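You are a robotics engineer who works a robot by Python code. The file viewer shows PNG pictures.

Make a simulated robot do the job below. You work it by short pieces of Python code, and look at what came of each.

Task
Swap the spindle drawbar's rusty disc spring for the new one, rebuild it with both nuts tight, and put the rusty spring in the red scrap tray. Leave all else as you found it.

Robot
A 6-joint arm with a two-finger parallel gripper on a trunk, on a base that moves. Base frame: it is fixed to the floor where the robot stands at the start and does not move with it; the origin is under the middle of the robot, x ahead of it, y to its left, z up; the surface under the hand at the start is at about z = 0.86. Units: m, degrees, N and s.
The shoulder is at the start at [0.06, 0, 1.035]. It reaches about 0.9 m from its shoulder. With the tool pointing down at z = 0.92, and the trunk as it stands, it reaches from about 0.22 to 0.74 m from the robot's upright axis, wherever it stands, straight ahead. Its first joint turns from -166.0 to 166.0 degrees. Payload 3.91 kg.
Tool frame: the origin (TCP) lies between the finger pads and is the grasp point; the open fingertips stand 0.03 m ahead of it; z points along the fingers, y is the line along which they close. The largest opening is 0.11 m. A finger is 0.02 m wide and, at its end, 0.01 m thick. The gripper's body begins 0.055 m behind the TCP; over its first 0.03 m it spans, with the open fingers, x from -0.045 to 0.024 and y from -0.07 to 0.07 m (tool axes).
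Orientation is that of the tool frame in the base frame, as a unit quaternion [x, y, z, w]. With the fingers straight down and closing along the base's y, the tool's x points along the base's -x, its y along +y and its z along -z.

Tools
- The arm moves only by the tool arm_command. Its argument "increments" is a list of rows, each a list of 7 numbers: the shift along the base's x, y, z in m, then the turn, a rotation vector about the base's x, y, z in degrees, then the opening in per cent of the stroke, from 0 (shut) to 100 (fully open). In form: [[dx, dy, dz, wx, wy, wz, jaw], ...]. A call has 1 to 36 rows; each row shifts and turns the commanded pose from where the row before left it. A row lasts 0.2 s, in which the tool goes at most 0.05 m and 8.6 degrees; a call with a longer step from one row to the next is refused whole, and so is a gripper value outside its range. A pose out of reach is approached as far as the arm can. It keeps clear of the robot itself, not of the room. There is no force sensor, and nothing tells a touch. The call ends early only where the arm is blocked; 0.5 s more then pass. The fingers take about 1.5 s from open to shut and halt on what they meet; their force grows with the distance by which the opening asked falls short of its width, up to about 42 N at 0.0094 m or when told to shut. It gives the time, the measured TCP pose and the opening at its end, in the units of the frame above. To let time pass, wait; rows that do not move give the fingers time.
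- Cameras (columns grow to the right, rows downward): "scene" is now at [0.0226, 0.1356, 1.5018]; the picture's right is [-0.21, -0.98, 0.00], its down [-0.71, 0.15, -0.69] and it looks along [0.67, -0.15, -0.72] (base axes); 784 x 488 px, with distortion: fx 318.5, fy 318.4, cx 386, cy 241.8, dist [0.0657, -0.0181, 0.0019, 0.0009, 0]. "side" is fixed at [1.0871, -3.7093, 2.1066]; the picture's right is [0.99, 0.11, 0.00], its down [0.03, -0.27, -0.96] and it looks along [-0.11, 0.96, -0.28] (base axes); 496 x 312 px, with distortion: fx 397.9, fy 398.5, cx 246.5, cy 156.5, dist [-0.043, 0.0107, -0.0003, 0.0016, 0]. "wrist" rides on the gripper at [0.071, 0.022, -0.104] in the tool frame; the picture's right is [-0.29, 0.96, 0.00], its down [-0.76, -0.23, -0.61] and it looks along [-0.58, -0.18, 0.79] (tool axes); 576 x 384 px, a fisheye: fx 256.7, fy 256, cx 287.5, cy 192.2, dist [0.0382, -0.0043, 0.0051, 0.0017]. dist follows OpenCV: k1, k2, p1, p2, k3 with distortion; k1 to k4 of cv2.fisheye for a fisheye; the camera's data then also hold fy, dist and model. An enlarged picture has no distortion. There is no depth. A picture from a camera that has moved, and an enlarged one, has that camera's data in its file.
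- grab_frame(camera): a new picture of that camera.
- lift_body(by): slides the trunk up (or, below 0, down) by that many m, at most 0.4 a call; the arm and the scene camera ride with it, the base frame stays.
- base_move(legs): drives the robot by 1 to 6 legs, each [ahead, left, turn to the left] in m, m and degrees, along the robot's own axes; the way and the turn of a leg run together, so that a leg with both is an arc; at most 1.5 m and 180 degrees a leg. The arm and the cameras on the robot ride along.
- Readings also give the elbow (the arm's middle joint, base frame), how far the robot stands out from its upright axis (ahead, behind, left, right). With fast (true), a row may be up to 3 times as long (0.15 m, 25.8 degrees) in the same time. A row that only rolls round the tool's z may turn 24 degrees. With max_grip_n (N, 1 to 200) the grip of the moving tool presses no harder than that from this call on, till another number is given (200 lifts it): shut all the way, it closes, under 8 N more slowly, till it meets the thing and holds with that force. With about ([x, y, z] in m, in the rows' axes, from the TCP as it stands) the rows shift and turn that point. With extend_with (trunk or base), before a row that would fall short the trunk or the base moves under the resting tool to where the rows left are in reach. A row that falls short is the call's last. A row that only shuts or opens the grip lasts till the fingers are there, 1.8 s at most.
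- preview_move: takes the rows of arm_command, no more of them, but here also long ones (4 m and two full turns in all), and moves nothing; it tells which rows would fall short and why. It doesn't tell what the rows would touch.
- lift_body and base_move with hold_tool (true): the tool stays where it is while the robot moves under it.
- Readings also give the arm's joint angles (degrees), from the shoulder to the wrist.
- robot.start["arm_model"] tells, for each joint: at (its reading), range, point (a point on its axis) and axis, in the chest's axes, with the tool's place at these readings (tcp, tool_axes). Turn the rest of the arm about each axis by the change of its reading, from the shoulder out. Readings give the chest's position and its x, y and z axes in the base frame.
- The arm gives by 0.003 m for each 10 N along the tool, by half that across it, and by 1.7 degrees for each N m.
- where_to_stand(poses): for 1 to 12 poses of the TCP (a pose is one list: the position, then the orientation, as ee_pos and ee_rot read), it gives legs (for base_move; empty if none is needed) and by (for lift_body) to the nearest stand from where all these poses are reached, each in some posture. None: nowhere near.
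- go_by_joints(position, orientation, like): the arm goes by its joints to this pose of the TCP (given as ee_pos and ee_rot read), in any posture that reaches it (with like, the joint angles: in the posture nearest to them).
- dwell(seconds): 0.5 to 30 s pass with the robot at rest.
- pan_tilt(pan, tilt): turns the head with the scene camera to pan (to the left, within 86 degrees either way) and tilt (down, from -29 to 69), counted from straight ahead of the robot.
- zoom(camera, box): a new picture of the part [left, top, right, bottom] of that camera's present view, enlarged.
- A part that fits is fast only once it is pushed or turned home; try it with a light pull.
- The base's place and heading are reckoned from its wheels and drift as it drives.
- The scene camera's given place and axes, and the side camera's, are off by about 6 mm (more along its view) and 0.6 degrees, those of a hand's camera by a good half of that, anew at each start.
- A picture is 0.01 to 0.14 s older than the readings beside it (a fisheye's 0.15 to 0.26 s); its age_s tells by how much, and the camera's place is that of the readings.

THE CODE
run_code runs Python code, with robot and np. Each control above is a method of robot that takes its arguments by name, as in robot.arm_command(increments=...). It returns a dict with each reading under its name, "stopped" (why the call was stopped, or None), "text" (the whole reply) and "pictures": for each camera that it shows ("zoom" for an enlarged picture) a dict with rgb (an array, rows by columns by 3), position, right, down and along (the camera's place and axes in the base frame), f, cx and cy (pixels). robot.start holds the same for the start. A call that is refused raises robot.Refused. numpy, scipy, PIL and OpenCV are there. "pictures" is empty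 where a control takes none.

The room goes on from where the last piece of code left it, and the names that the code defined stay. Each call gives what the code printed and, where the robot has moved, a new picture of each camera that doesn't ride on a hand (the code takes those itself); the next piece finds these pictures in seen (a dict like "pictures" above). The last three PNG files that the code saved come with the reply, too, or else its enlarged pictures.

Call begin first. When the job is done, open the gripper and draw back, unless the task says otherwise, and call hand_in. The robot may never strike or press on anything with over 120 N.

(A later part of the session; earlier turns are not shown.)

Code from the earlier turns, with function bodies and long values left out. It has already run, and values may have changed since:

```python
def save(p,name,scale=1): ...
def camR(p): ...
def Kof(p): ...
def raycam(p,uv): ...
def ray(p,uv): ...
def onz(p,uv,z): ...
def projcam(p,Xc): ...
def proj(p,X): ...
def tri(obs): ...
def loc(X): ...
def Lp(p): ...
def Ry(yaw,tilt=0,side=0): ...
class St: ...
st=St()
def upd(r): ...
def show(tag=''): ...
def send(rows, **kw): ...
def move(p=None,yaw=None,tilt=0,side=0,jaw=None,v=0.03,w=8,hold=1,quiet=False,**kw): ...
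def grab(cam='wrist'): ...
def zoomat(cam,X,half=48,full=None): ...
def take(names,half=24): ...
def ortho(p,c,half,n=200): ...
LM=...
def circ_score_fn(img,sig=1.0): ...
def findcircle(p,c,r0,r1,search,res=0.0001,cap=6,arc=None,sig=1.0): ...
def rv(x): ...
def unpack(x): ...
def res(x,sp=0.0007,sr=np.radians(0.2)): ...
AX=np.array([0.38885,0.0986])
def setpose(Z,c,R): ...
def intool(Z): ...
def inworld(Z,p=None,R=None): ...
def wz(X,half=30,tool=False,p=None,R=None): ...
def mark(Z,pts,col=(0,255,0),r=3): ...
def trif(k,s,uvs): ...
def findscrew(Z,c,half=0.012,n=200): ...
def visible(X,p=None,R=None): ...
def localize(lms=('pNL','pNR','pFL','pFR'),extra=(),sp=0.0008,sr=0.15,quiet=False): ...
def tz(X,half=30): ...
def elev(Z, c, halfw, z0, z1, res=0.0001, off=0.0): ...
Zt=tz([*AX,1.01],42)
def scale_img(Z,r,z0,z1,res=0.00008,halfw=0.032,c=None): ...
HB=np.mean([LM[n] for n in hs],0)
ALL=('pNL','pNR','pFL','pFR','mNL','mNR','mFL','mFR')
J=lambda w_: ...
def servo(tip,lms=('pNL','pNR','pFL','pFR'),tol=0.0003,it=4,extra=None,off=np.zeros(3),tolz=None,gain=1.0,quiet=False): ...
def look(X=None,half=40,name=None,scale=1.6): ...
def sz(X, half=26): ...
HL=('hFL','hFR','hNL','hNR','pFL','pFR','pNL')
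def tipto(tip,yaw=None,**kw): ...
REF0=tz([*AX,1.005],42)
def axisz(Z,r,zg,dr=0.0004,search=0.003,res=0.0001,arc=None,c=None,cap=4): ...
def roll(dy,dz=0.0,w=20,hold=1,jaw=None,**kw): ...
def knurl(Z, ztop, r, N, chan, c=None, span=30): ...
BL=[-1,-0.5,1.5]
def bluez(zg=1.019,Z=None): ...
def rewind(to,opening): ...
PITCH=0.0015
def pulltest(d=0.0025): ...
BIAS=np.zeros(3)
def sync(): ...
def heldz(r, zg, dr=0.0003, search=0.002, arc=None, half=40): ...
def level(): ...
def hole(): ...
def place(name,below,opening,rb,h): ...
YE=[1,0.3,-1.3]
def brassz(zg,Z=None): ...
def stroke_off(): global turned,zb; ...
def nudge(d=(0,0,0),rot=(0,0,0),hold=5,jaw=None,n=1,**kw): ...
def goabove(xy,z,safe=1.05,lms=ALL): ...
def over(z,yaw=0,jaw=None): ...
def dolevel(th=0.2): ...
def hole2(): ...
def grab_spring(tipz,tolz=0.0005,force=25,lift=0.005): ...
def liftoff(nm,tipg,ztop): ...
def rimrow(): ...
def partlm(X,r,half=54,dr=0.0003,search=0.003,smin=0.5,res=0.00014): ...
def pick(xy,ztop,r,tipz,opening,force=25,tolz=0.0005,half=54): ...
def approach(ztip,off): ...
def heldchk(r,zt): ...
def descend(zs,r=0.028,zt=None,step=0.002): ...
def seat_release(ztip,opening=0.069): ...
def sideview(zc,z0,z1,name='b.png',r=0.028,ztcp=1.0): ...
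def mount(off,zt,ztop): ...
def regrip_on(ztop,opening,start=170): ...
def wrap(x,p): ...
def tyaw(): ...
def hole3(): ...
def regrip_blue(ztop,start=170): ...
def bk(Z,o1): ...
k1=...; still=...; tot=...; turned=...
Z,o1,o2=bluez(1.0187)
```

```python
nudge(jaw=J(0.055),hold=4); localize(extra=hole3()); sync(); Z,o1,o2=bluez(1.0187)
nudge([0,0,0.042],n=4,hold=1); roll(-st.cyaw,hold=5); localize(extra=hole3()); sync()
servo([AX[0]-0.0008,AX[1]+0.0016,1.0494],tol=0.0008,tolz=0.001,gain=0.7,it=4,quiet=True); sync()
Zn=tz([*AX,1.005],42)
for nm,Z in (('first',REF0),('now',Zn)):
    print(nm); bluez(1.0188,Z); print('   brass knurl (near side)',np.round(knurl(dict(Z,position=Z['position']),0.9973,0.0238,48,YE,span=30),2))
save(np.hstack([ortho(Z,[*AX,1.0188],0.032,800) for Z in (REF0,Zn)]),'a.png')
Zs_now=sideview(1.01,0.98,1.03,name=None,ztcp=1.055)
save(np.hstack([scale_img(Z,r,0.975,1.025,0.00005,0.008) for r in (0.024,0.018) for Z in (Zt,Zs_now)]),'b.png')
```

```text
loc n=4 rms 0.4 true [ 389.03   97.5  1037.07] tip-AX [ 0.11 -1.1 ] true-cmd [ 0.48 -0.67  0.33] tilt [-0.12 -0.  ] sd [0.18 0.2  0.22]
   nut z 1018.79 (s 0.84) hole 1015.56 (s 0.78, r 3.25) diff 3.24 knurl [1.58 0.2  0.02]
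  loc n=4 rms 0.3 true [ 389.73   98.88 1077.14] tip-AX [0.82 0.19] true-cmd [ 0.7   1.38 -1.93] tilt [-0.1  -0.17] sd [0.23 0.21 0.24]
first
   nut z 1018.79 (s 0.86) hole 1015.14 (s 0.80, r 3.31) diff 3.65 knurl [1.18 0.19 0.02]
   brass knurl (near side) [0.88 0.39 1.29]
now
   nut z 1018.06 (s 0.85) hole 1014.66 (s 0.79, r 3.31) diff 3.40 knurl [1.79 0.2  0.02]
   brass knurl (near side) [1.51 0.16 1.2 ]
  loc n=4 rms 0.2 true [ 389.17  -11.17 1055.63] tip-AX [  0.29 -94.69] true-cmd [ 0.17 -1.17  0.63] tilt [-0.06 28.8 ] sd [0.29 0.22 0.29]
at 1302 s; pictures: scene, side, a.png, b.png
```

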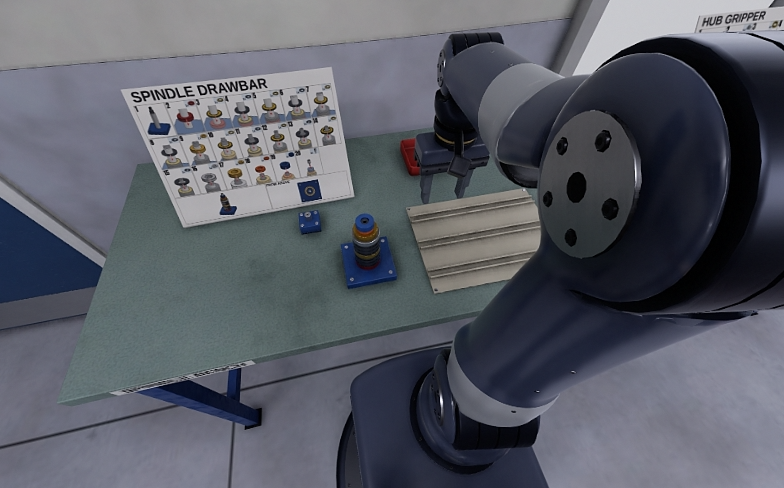

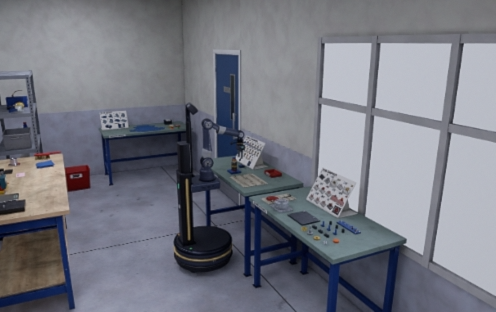

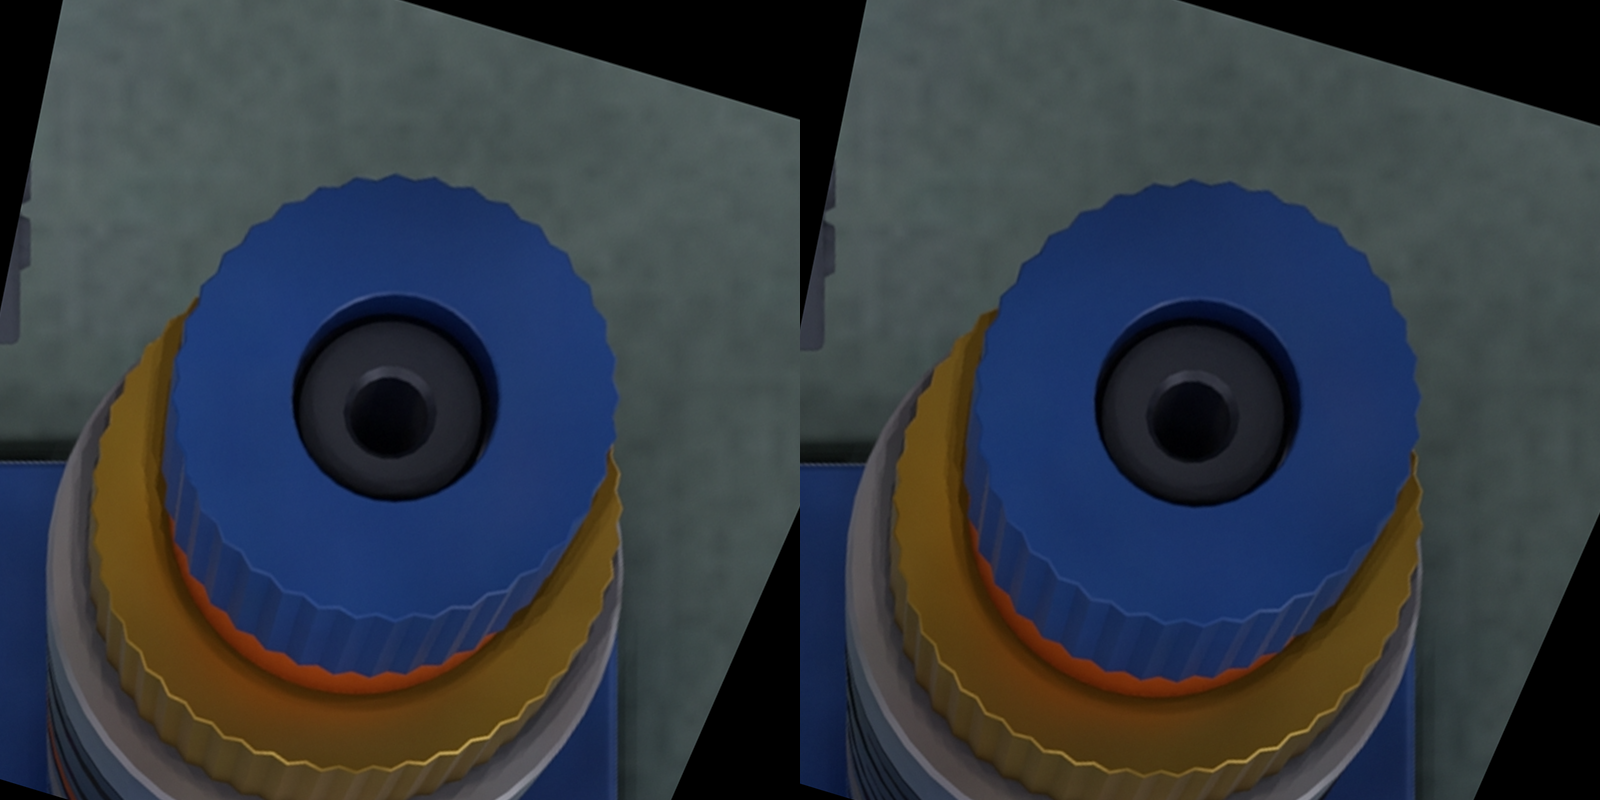

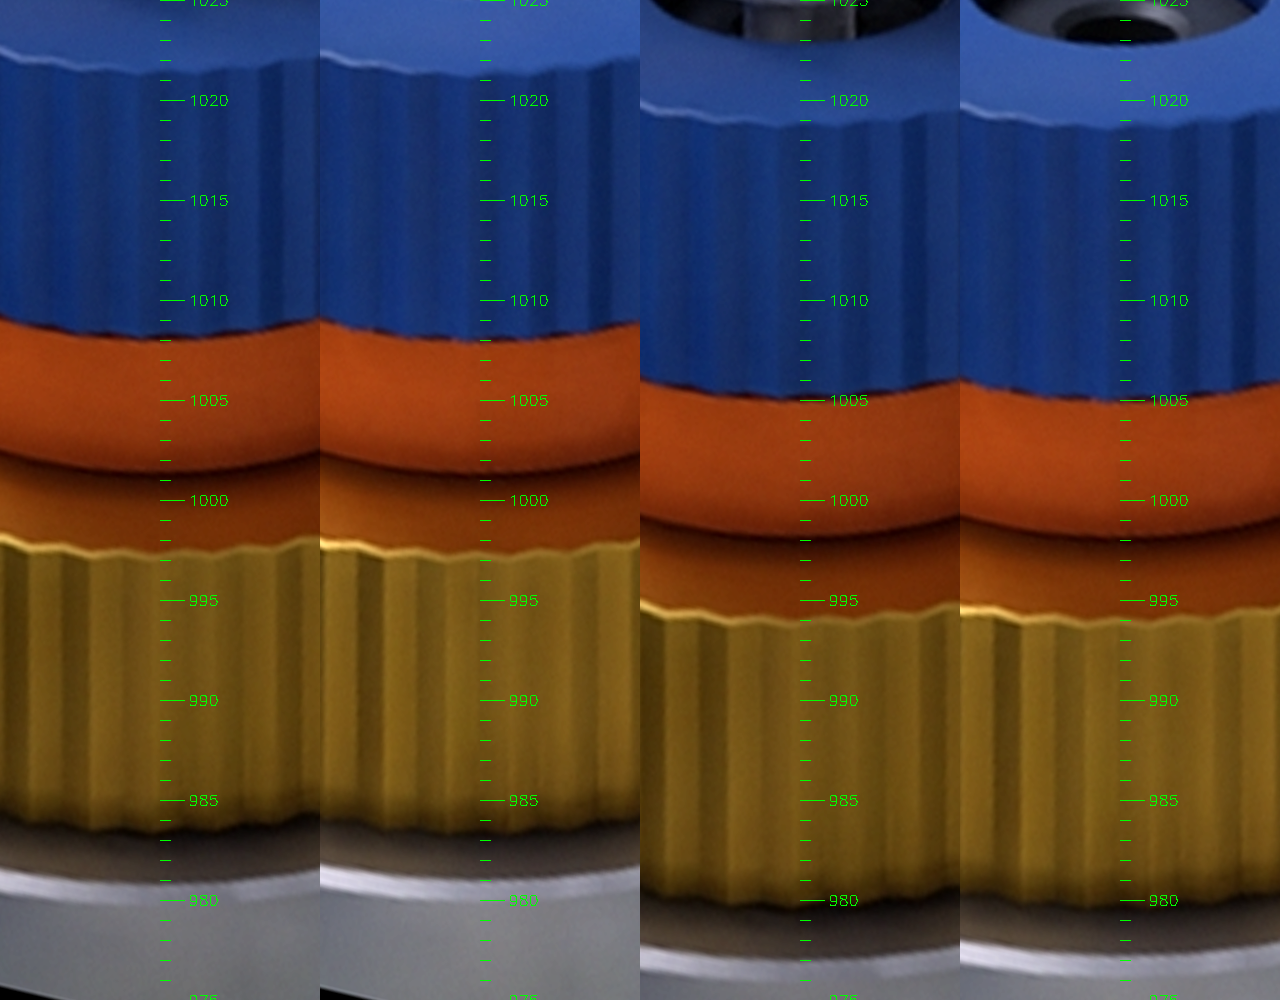

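```python
localize(ALL,quiet=True); sync(); st.jaw=J(0.03)
tipto([0.42,-0.03,1.07],hold=0,quiet=True); tipto([0.50,0.12,1.07],hold=0,quiet=True); tipto([*HB[:2],1.05],hold=0,quiet=True)
tipto([*HB[:2],0.925],v=0.02,hold=6); localize(HL); sync(); dolevel(0.25); localize(HL,quiet=True); sync()
Z=tz([*HB[:2],0.9035],24); PC,r_,s_,d=findcircle(Z,[*HB[:2],0.9035],0.0076,0.0079,0.0015,res=0.00008,cap=2); print('pin',PC,r_,s_,(PC-HB)*1e3)
tipto([*PC[:2],0.893],v=0.008,hold=5,quiet=True)
servo([*PC[:2],0.8897],HL,tol=0.0004,tolz=0.0007,gain=0.7,it=8); sync()
Z0=look([*PC],30)
nudge(jaw=0,hold=3,max_grip_n=25); show('grip'); localize(HL); sync(); tipg=st.tip[2]
Za=look([*PC],30)
nudge([0,0,0.024],n=8,hold=0); nudge([0,0,0.03],n=3); localize(HL); sync()
zt=0.030-(0.9035-tipg)
Z=wz([0,0,zt+0.01],30,tool=True); Ch,r_,s_,d=findcircle(Z,[0,0,zt],0.0076,0.0079,0.0015,res=0.00008,cap=2); print('held',Ch*1e3,r_,s_)
im=mark(Z,[[Ch[0]+0.003*np.cos(a),0.003*np.sin(a),zt+0.0353] for a in np.linspace(0,6.28,13)],r=2)
save(np.hstack([Z0['rgb'][::-1,::-1],Za['rgb'][::-1,::-1],im[::-1,::-1]]),'a.png')
```

```text
t1308.9 p [0.5299 0.2174 0.9554] err mm [ 1.1 -0.9  0.4] yaw -0.1 rerr [ 0.03  0.11 -0.12] w 30.0 j7 24.8 
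  loc n=5 rms 0.2 true [529.5  217.1  954.84] tip-AX [140.58 118.5 ] true-cmd [ 0.7  -1.19 -0.16] tilt [-0.14  0.01] sd [0.18 0.1  0.21]
pin [0.5288 0.2183 0.9035] 0.007782552420842936 0.9356203038049673 [-0.0187  0.042  16.868 ]
  servo n=4 err [-0.13  1.02 -3.77] tilt [-0.07  0.03]
  servo n=4 err [-0.04  0.05 -0.72] tilt [-0.14 -0.01]
  servo n=4 err [-0.04  0.05 -0.71] tilt [-0.14 -0.01]
  servo n=4 err [-0.04  0.05 -0.71] tilt [-0.13 -0.01]
  servo n=4 err [ 0.35 -0.05  1.16] tilt [-0.14 -0.02]
  servo n=4 err [ 0.28 -1.16 -0.79] tilt [-0.1 -0. ]
  servo n=4 err [-0.04 -0.03  0.01] tilt [-0.08  0.01]
grip t1320.4 p [0.5278 0.218  0.9203] err mm [-1.1 -0.4  0.6] yaw -0.0 rerr [ 0.09  0.33 -0.01] w 14.6 j7 24.8 
  loc n=4 rms 0.4 true [528.95 218.43 919.27] tip-AX [139.95 119.87] true-cmd [ 0.1   0.07 -0.42] tilt [-0.3   0.07] sd [0.15 0.08 0.25]
  loc n=4 rms 0.2 true [528.26 218.94 972.2 ] tip-AX [139.26 120.37] true-cmd [-0.69  0.51 -1.07] tilt [-0.29  0.07] sd [0.25 0.13 0.28]
held [-0.0511  0.0661 15.769 ] 0.007860290619360713 0.6916315063137385
at 1324 s; pictures: scene, side, a.png
```

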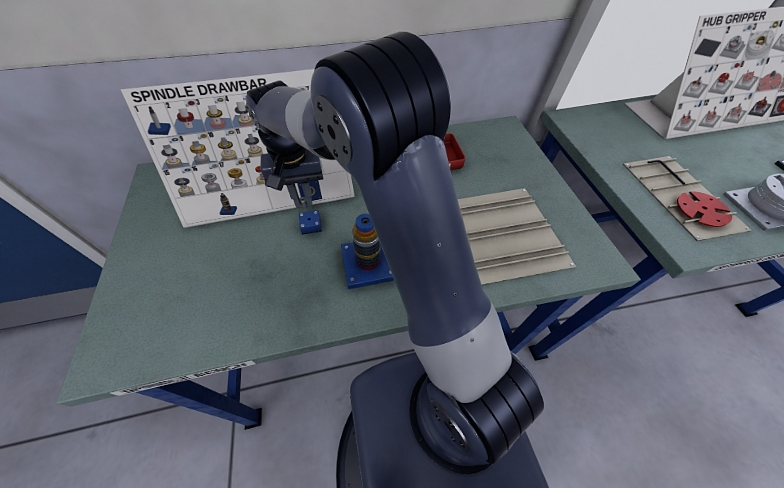

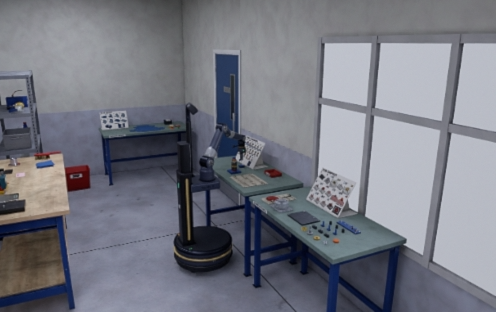

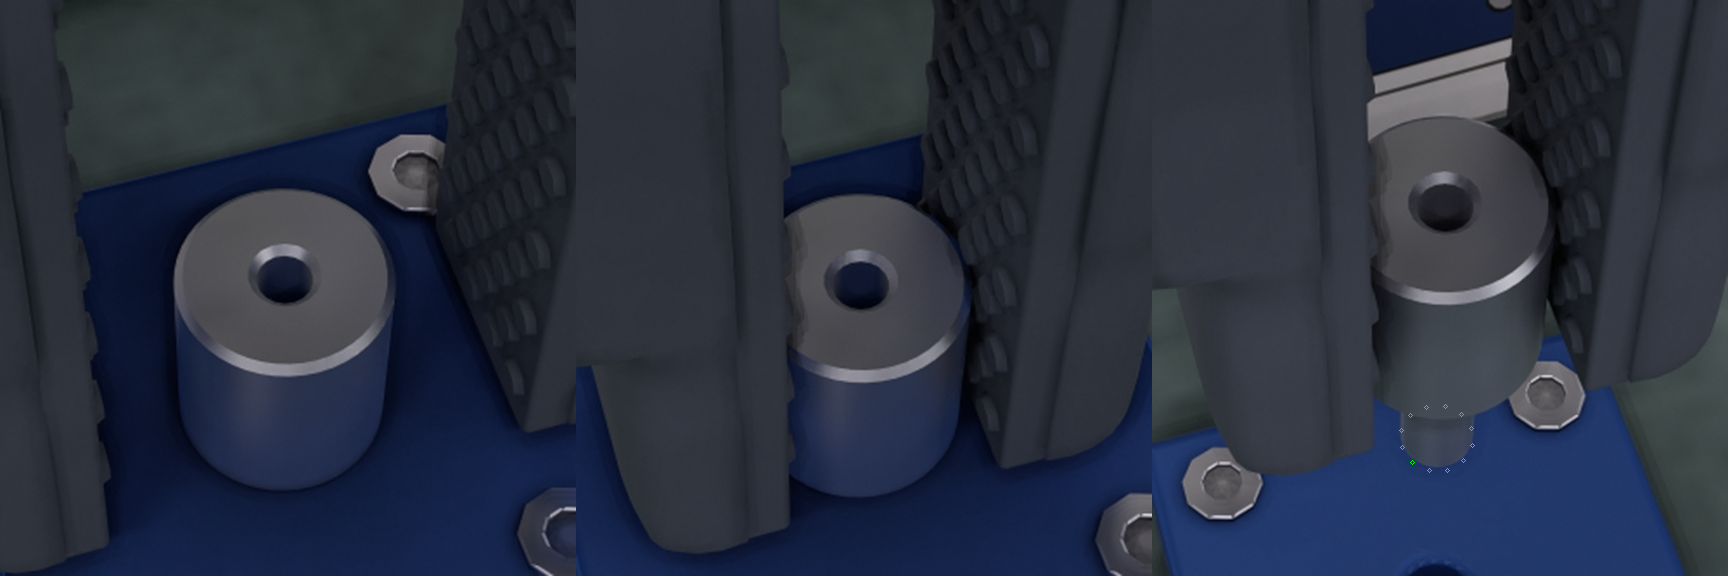

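```python
import inspect
print(st.cp, st.p, st.jaw, BIAS)
tipto([*st.cp[:2],1.065],hold=1,v=0.02)
tipto([*AX,1.065],0,hold=3,v=0.02)
tipto([*AX,1.05],0,hold=6,v=0.01)
localize(extra=hole3()); sync()
print(st.hole)
Z=look(st.tip+[0,0,-0.02],45,'a.png')
```

```text
[0.5283 0.2189 0.9722] [0.5275 0.2191 0.972 ] 0 [0. 0. 0.]
 t1326.0 p [0.53  0.217 1.097] err mm [ 1.7 -2.   2. ] yaw -0.0 rerr [ 0.09  0.33 -0.01] w 14.6 j7 24.8 
 t1328.7 p [0.3885 0.0977 1.0956] err mm [-0.3 -0.9  0.6] yaw -0.0 rerr [ 0.17  0.19 -0.01] w 14.6 j7 16.3 
 t1331.0 p [0.3897 0.0987 1.0808] err mm [0.8 0.1 0.8] yaw -0.0 rerr [ 0.17  0.19 -0.01] w 14.6 j7 16.4 
  loc n=4 rms 0.2 true [ 389.02   97.82 1080.8 ] tip-AX [ 0.04 -0.73] true-cmd [ 0.17 -0.78  0.8 ] tilt [-0.26  0.11] sd [0.23 0.21 0.24]
(array([0.3896, 0.0995, 1.0154]), np.float64(0.003275197822020633), np.float64(0.7851165010325213))
at 1331 s; pictures: scene, side, a.png
```

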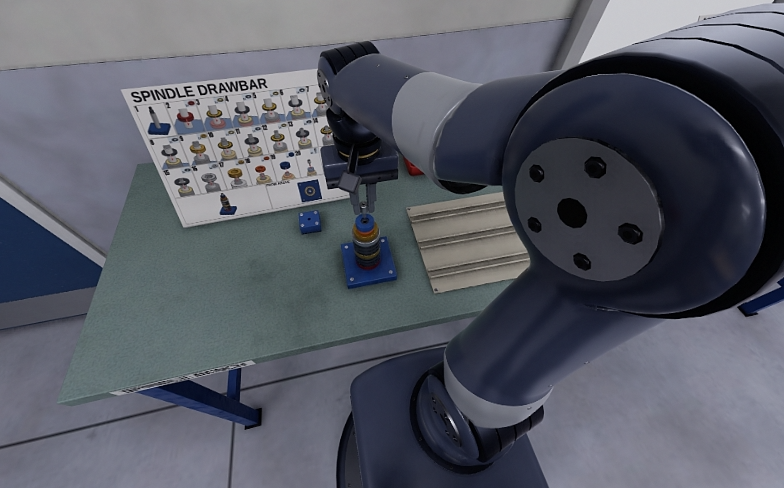

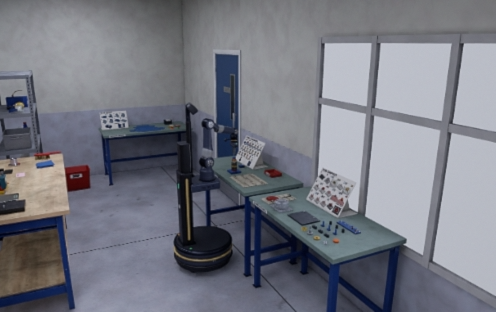

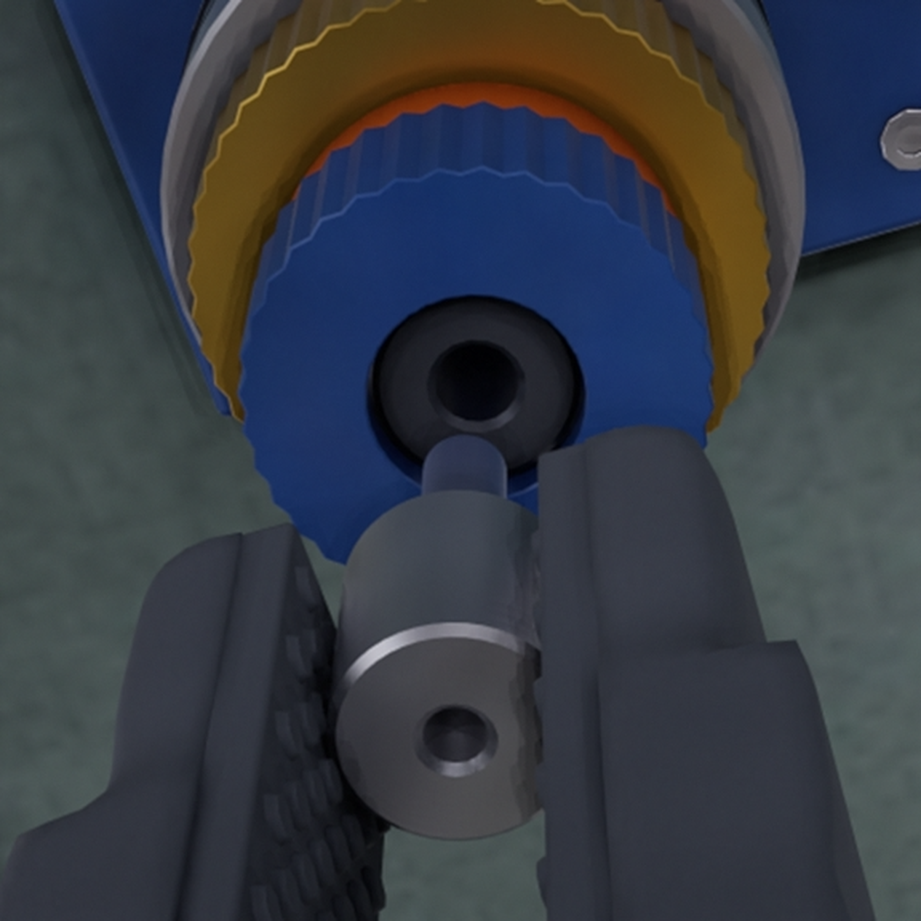

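```python
e=servo([*AX,1.0405],tol=0.0003,tolz=0.0006,gain=0.7,it=7,extra=hole3)
print(st.hole)
Z=look(st.tip+[0,0,-0.02],30,'a.png')
Z2=sz([*AX,1.025],25); save(Z2,'b.png',1.2)
```

```text
servo n=4 err [ -0.04   0.72 -10.31] tilt [-0.27  0.11]
  servo n=3 err [-0.61 -0.95 -2.39] tilt [-0.19  0.1 ]
  servo n=3 err [ 0.3   0.19 -1.01] tilt [-0.24  0.12]
  servo n=3 err [-0.57  0.88 -0.56] tilt [-0.17  0.15]
  servo n=3 err [-0.86  0.16 -0.17] tilt [-0.16  0.12]
  servo n=3 err [ 0.14  0.02 -0.07] tilt [-0.18  0.24]
(array([0.3905, 0.0973, 1.0154]), np.float64(0.003103240941739164), np.float64(0.6523194227745736))
at 1338 s; pictures: scene, side, a.png, b.png
```

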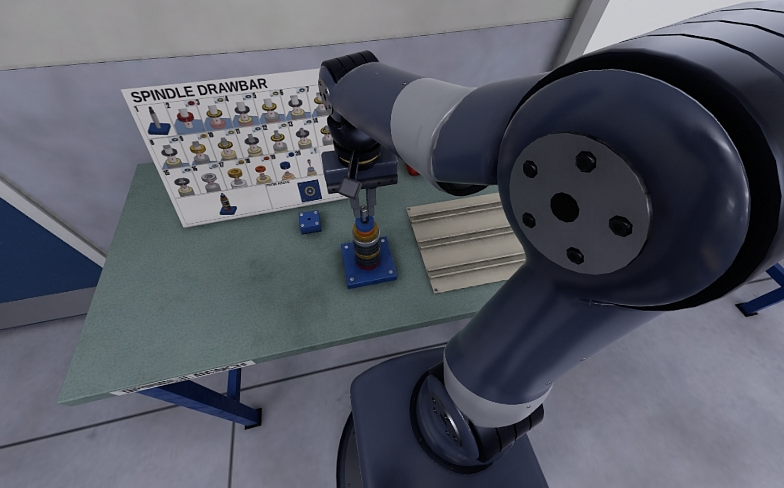

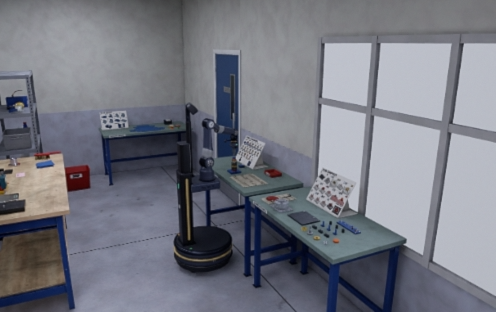

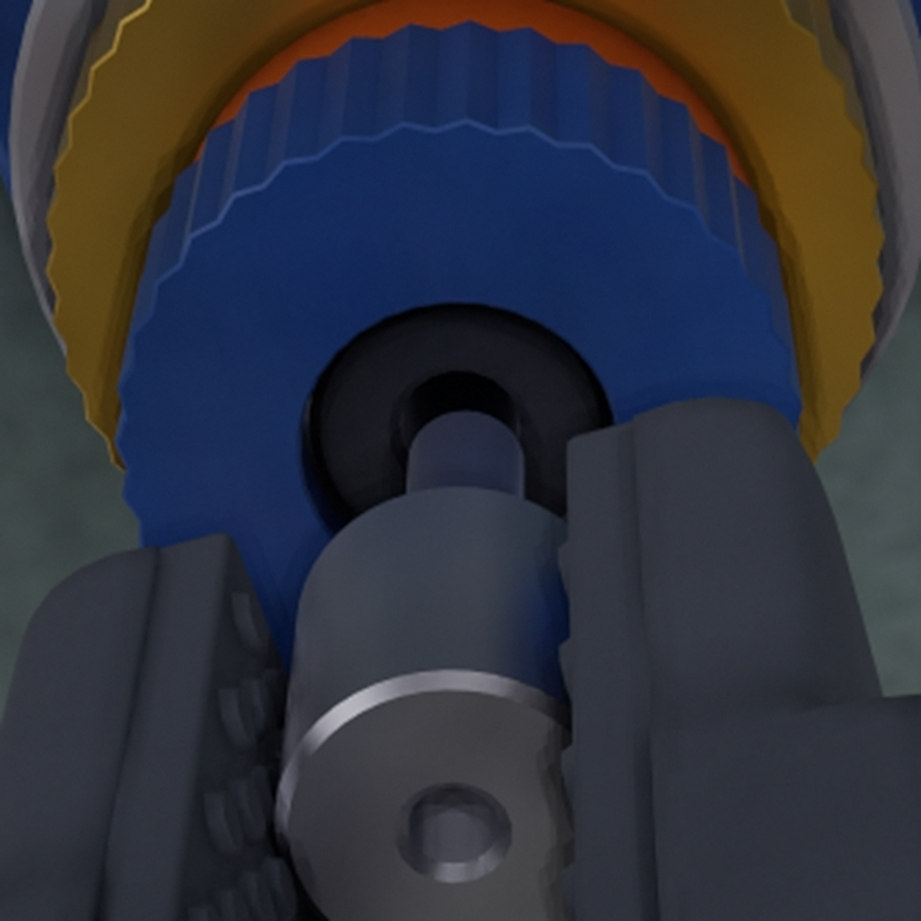

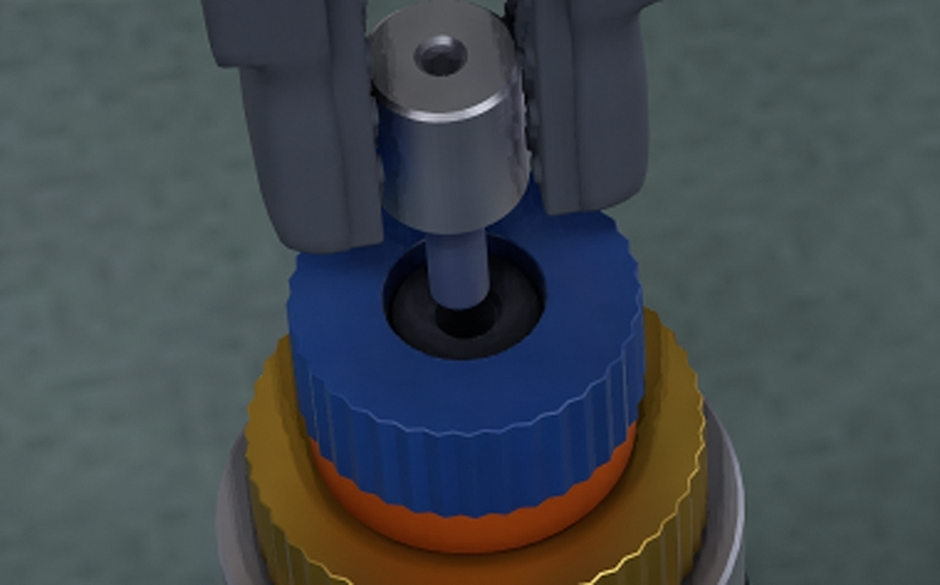

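```python
for dz in (0.002,0.002,0.003):
    e=np.array([*AX,0])-np.array([*st.tip[:2],0])
    nudge([*(e[:2]*0.5),-dz],n=2,hold=5)
    localize(); show()
    print('   tip',np.round(st.tip*1e3,2))
Z=look(st.tip+[0,0,-0.012],30,'a.png')
Z2=sz([*AX,1.025],25); save(Z2,'b.png',1.2)
```

```text
loc n=3 rms 0.4 true [ 388.35   98.21 1068.92] tip-AX [-0.6 -0.3] true-cmd [ 0.5  -0.31  0.23] tilt [-0.19  0.17] sd [0.38 0.41 0.25]
 t1339.0 p [0.3881 0.0982 1.0703] err mm [ 0.3 -0.3  1.6] yaw -0.0 rerr [ 0.17  0.19 -0.01] w 14.6 j7 16.4 
   tip [ 388.25   98.3  1038.92]
  loc n=3 rms 0.3 true [ 388.93   98.1  1066.53] tip-AX [-0.01 -0.38] true-cmd [ 0.78 -0.57 -0.17] tilt [-0.17  0.23] sd [0.38 0.42 0.25]
 t1340.5 p [0.3884 0.0976 1.0662] err mm [ 0.3 -1.1 -0.5] yaw -0.0 rerr [ 0.17  0.19 -0.01] w 14.6 j7 16.4 
   tip [ 388.84   98.22 1036.53]
  loc n=3 rms 0.3 true [ 389.25   98.79 1065.34] tip-AX [0.24 0.14] true-cmd [ 1.1  -0.08  1.64] tilt [-0.31 -0.1 ] sd [0.38 0.42 0.24]
 t1342.0 p [0.3895 0.0983 1.0658] err mm [ 1.3 -0.5  2.1] yaw -0.1 rerr [-0.16  0.28 -0.12] w 14.6 j7 16.6 
   tip [ 389.09   98.74 1035.34]
at 1342 s; pictures: scene, side, a.png, b.png
```

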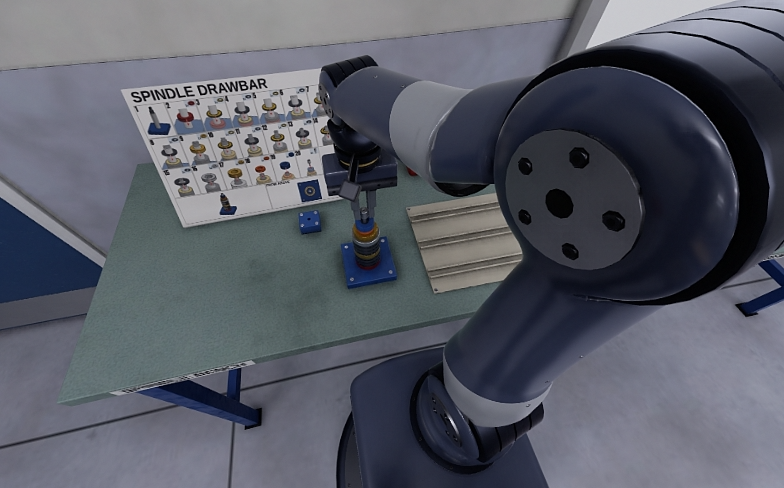

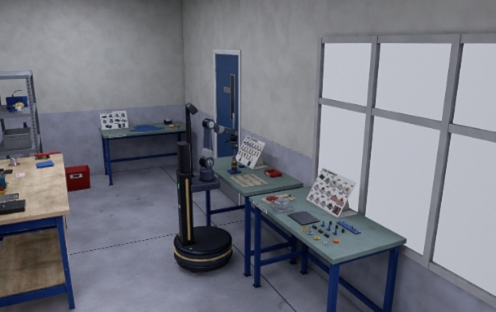

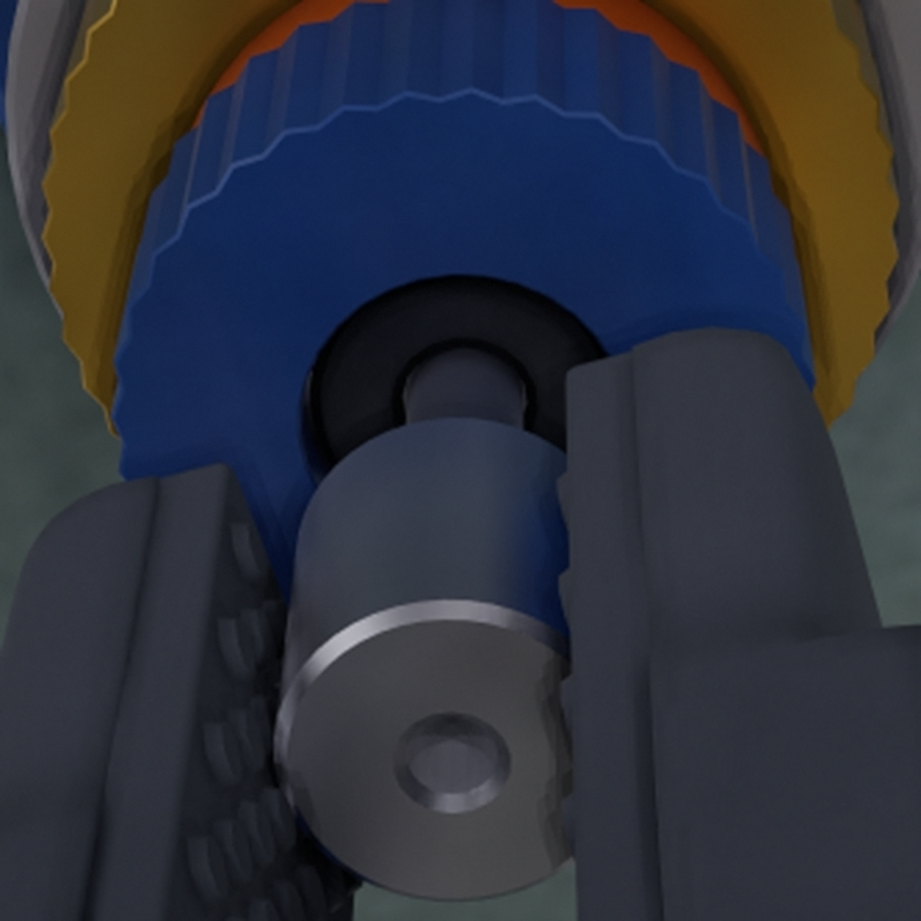

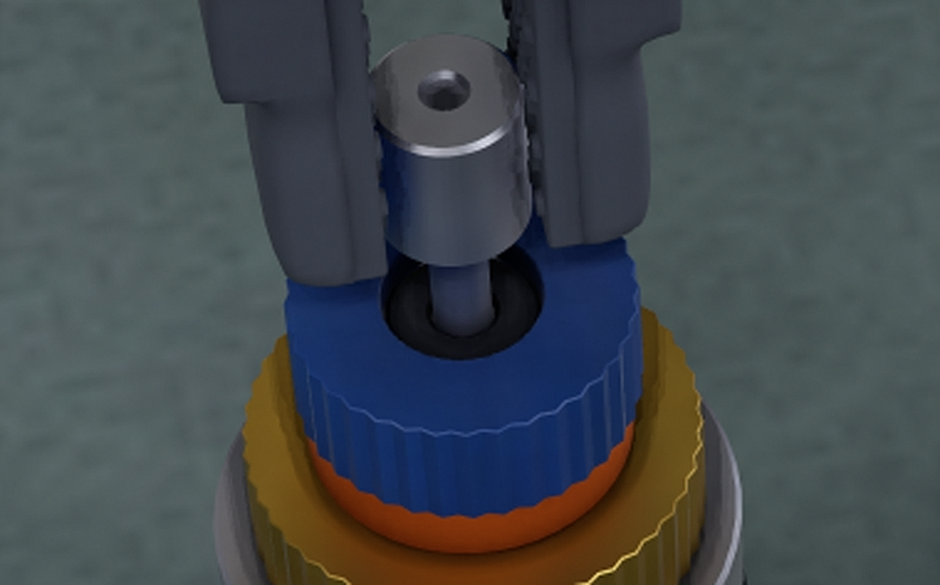

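```python
for dz in (0.002,0.002,0.003):
    e=np.array([*AX,0])-np.array([*st.tip[:2],0])
    nudge([*(e[:2]*0.5),-dz],n=2,hold=5)
    localize(); show()
    print('   tip',np.round(st.tip*1e3,2))
    if st.tp[2]-st.cp[2]>0.004: break
Z=look(st.tip+[0,0,-0.005],30,'a.png')
Z2=sz([*AX,1.025],25); save(Z2,'b.png',1.2)
```

```text
loc n=3 rms 0.3 true [ 388.91   98.51 1062.92] tip-AX [ 0.03 -0.03] true-cmd [ 0.87 -0.29  1.23] tilt [-0.06  0.11] sd [0.37 0.41 0.24]
 t1343.5 p [0.3889 0.0991 1.0633] err mm [0.9 0.3 1.6] yaw -0.0 rerr [ 0.14  0.08 -0.01] w 14.6 j7 16.5 
   tip [ 388.88   98.57 1032.92]
  loc n=3 rms 0.3 true [ 389.08   98.18 1060.62] tip-AX [ 0.19 -0.3 ] true-cmd [ 1.06 -0.64  0.92] tilt [-0.09  0.24] sd [0.37 0.43 0.24]
 t1345.0 p [0.3892 0.0974 1.0605] err mm [ 1.1 -1.4  0.8] yaw -0.0 rerr [ 0.14  0.08 -0.01] w 14.6 j7 16.5 
   tip [ 389.04   98.3  1030.62]
  loc n=3 rms 0.3 true [ 388.9    98.11 1059.01] tip-AX [ 0.04 -0.35] true-cmd [ 0.97 -0.85  2.31] tilt [-0.02  0.26] sd [0.37 0.43 0.24]
 t1346.5 p [0.3887 0.0975 1.0586] err mm [ 0.8 -1.5  1.9] yaw -0.0 rerr [ 0.14  0.08 -0.01] w 14.6 j7 16.5 
   tip [ 388.89   98.25 1029.01]
at 1347 s; pictures: scene, side, a.png, b.png
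```

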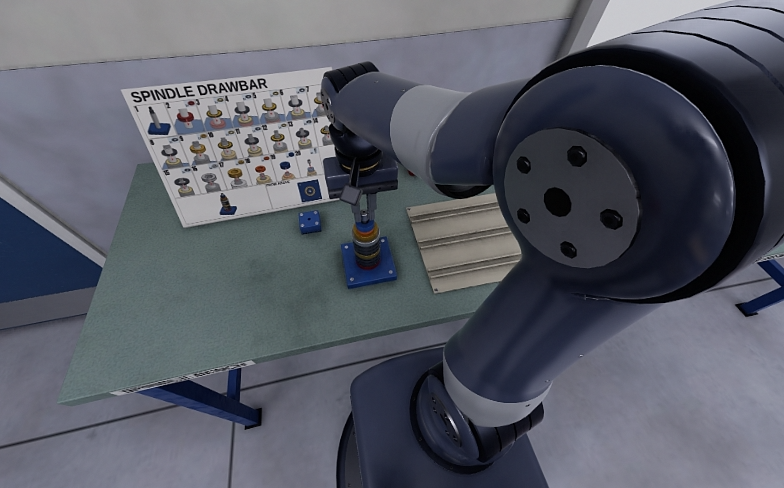

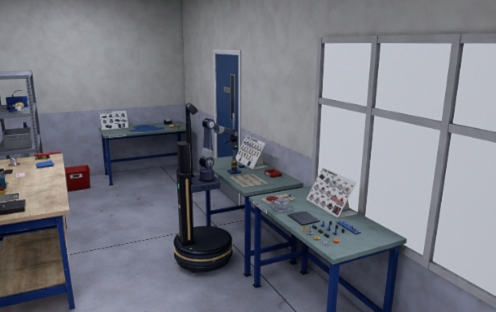

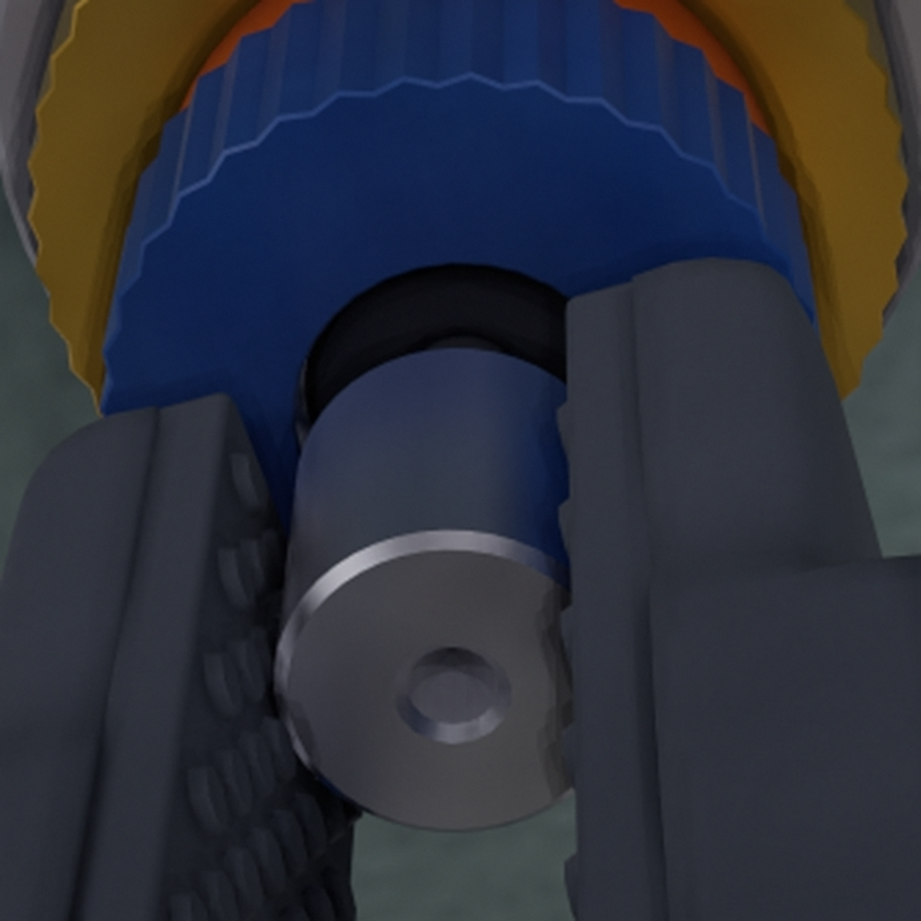

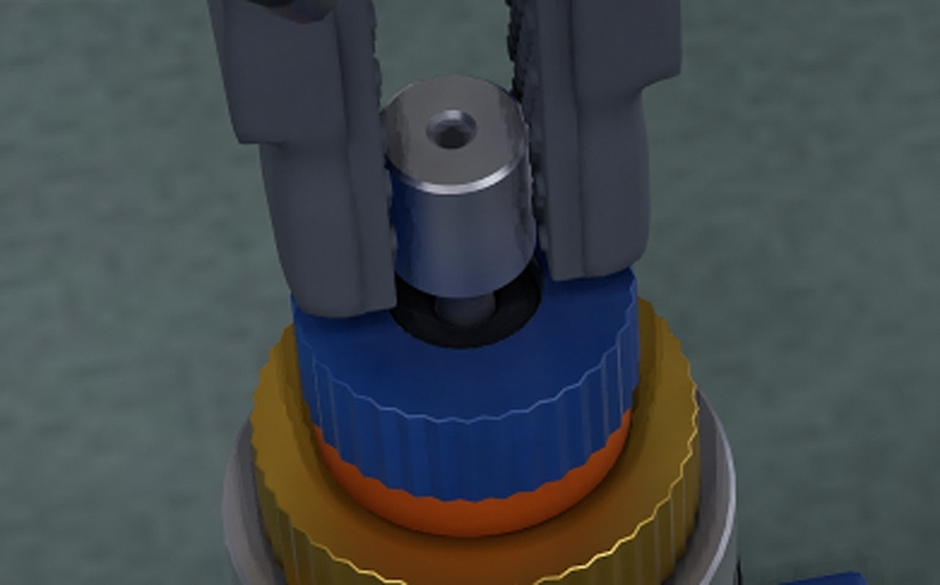

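```python
zprev=st.tip[2]
for k in range(5):
    e=np.array([*AX,0])-np.array([*st.tip[:2],0])
    nudge([*(e[:2]*0.3),-0.002],n=2,hold=5)
    localize(); show()
    print('   tip',np.round(st.tip*1e3,2))
    if st.tp[2]-st.cp[2]>0.0048 or st.tip[2]<1.0228: break
Z=look(st.tip+[0,0,0.0],30,'a.png')
Z2=sz([*AX,1.025],25); save(Z2,'b.png',1.2)
```

```text
loc n=3 rms 0.1 true [ 388.47   98.39 1057.54] tip-AX [-0.3  -0.12] true-cmd [ 0.55 -0.68  2.85] tilt [0.16 0.17] sd [0.41 0.4  0.24]
 t1348.0 p [0.3873 0.098  1.0574] err mm [-0.6 -1.   2.7] yaw -0.0 rerr [ 0.11 -0.03 -0.01] w 14.6 j7 16.5 
   tip [ 388.55   98.48 1027.54]
  loc n=3 rms 0.2 true [ 389.37   98.43 1055.06] tip-AX [ 0.37 -0.06] true-cmd [ 1.37 -0.67  2.37] tilt [-0.3   0.22] sd [0.36 0.39 0.23]
 t1349.5 p [0.3895 0.0985 1.055 ] err mm [ 1.5 -0.6  2.3] yaw -0.1 rerr [ 0.2   0.3  -0.12] w 14.6 j7 16.3 
   tip [ 389.22   98.54 1025.06]
  loc n=3 rms 0.3 true [ 388.92   98.53 1053.11] tip-AX [0.06 0.  ] true-cmd [ 1.02 -0.59  2.41] tilt [-0.01  0.15] sd [0.37 0.38 0.24]
 t1351.0 p [0.3881 0.0987 1.0536] err mm [ 0.3 -0.5  2.9] yaw -0.0 rerr [ 0.14  0.08 -0.01] w 14.6 j7 16.5 
   tip [ 388.91   98.6  1023.11]
  loc n=3 rms 0.2 true [ 388.61   98.7  1051.32] tip-AX [-0.21  0.08] true-cmd [ 0.73 -0.41  2.62] tilt [ 0.06 -0.05] sd [0.35 0.41 0.23]
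 t1352.5 p [0.3889 0.098  1.0511] err mm [ 1.1 -1.1  2.4] yaw -0.1 rerr [-0.14 -0.08 -0.12] w 14.6 j7 16.7 
   tip [ 388.64   98.68 1021.32]
at 1353 s; pictures: scene, side, a.png, b.png
```

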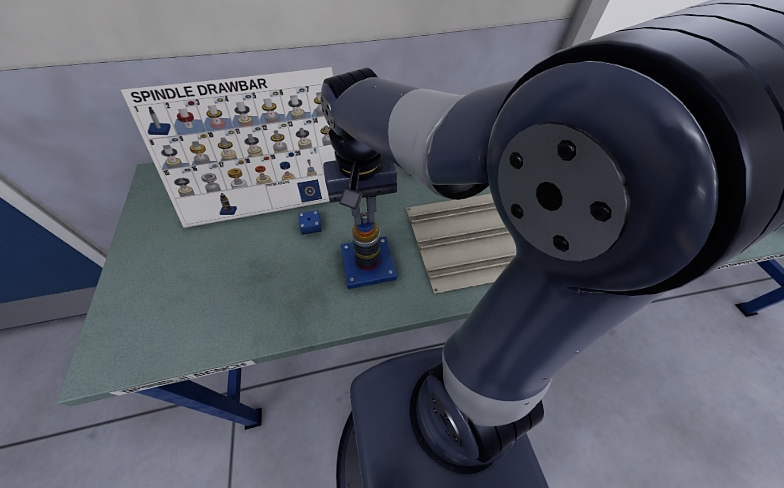

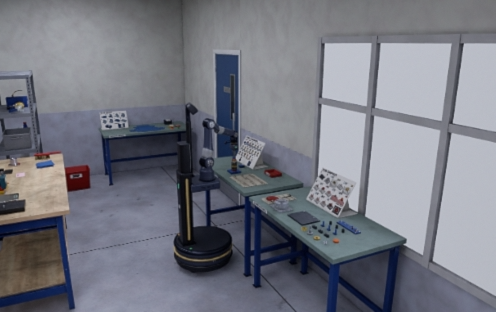

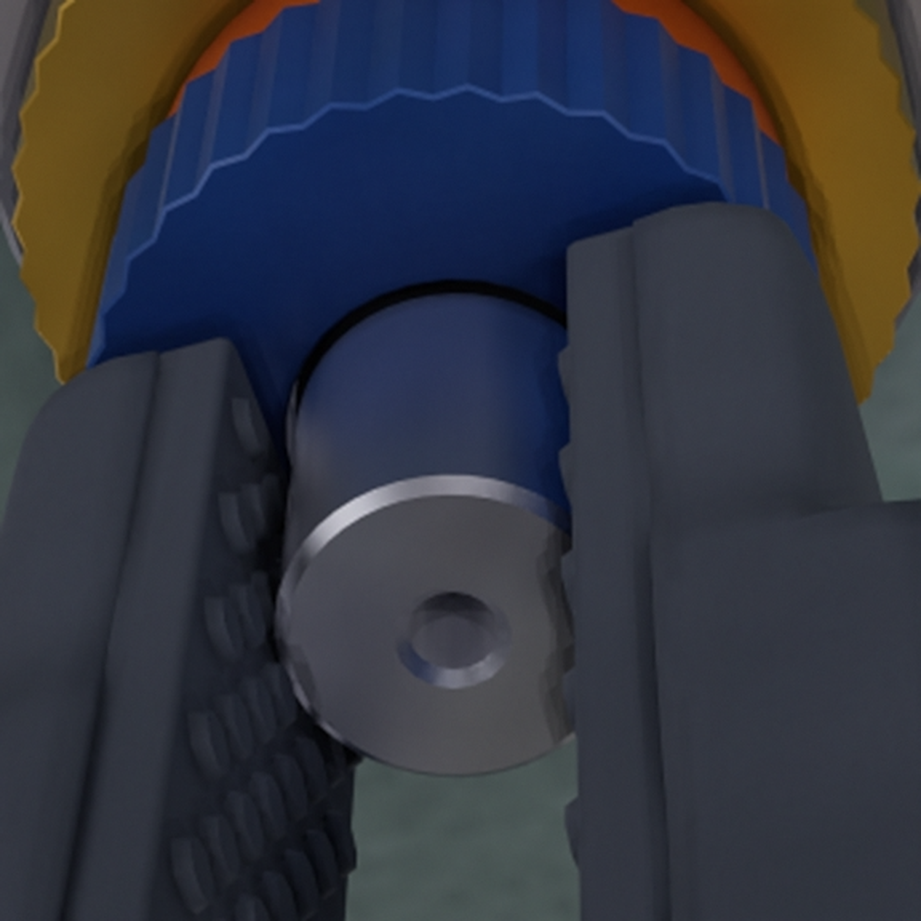

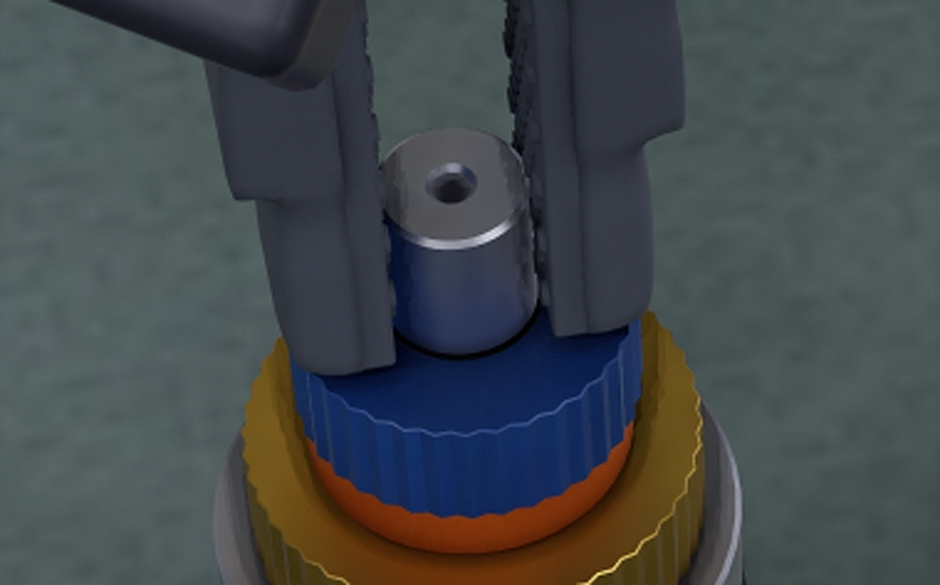

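```python
localize()
Zp=tz([*AX,1.036],24)
for zg in (1.0355,1.038):
    print(axisz(Zp,0.00775,zg))
print(LM['pin'], LM['hole'])
print(type(Zt), Zt.keys() if isinstance(Zt,dict) else len(Zt))
save(Zp,'a.png',1.4)
try:
    save(scale_img(Zt,0.00775,1.0,1.045),'b.png')
except Exception as ex: print(ex)
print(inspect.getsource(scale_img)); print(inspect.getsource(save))
```

```text
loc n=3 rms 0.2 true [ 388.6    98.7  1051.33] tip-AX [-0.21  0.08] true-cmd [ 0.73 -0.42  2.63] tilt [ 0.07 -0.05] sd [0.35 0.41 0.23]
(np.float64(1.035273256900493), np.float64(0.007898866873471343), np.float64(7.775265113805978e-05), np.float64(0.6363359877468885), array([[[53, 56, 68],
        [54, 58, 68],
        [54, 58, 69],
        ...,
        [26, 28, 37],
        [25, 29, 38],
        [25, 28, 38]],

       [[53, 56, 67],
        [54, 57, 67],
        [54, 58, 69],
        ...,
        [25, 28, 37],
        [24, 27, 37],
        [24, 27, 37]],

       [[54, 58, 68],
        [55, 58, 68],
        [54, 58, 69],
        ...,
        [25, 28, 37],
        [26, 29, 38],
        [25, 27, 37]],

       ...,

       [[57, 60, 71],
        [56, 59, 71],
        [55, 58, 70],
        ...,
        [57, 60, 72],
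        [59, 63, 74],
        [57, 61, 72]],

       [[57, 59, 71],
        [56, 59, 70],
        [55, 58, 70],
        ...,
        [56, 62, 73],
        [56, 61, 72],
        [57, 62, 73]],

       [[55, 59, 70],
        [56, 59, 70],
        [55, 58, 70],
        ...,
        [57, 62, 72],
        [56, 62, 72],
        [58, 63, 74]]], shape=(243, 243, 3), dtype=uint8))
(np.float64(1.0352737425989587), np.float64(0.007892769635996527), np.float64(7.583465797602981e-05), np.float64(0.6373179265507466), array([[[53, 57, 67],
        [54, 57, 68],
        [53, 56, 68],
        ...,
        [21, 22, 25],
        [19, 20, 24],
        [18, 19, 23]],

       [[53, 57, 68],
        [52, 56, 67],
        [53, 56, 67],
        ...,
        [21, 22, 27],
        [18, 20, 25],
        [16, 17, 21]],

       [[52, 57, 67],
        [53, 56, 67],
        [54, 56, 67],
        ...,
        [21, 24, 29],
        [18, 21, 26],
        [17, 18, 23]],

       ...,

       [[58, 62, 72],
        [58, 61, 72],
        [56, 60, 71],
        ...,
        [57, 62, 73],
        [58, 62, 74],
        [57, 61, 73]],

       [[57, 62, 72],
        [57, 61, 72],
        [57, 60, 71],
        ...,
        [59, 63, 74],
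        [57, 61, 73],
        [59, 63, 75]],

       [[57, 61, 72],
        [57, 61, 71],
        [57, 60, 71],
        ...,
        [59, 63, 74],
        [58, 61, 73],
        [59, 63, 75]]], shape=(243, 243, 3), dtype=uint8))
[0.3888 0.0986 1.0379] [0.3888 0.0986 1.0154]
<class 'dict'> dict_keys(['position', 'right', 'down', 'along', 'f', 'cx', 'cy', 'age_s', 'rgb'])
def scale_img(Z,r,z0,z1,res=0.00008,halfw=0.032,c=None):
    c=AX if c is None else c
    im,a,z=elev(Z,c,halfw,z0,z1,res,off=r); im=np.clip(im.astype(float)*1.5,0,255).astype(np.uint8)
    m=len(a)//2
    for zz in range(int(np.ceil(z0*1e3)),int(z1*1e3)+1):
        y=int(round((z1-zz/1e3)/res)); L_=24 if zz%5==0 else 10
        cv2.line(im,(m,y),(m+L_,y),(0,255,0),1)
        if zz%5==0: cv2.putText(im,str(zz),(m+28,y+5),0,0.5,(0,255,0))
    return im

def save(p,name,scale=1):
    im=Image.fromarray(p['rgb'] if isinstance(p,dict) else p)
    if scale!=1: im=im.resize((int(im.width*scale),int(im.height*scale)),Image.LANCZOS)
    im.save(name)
at 1353 s; pictures: a.png, b.png
```

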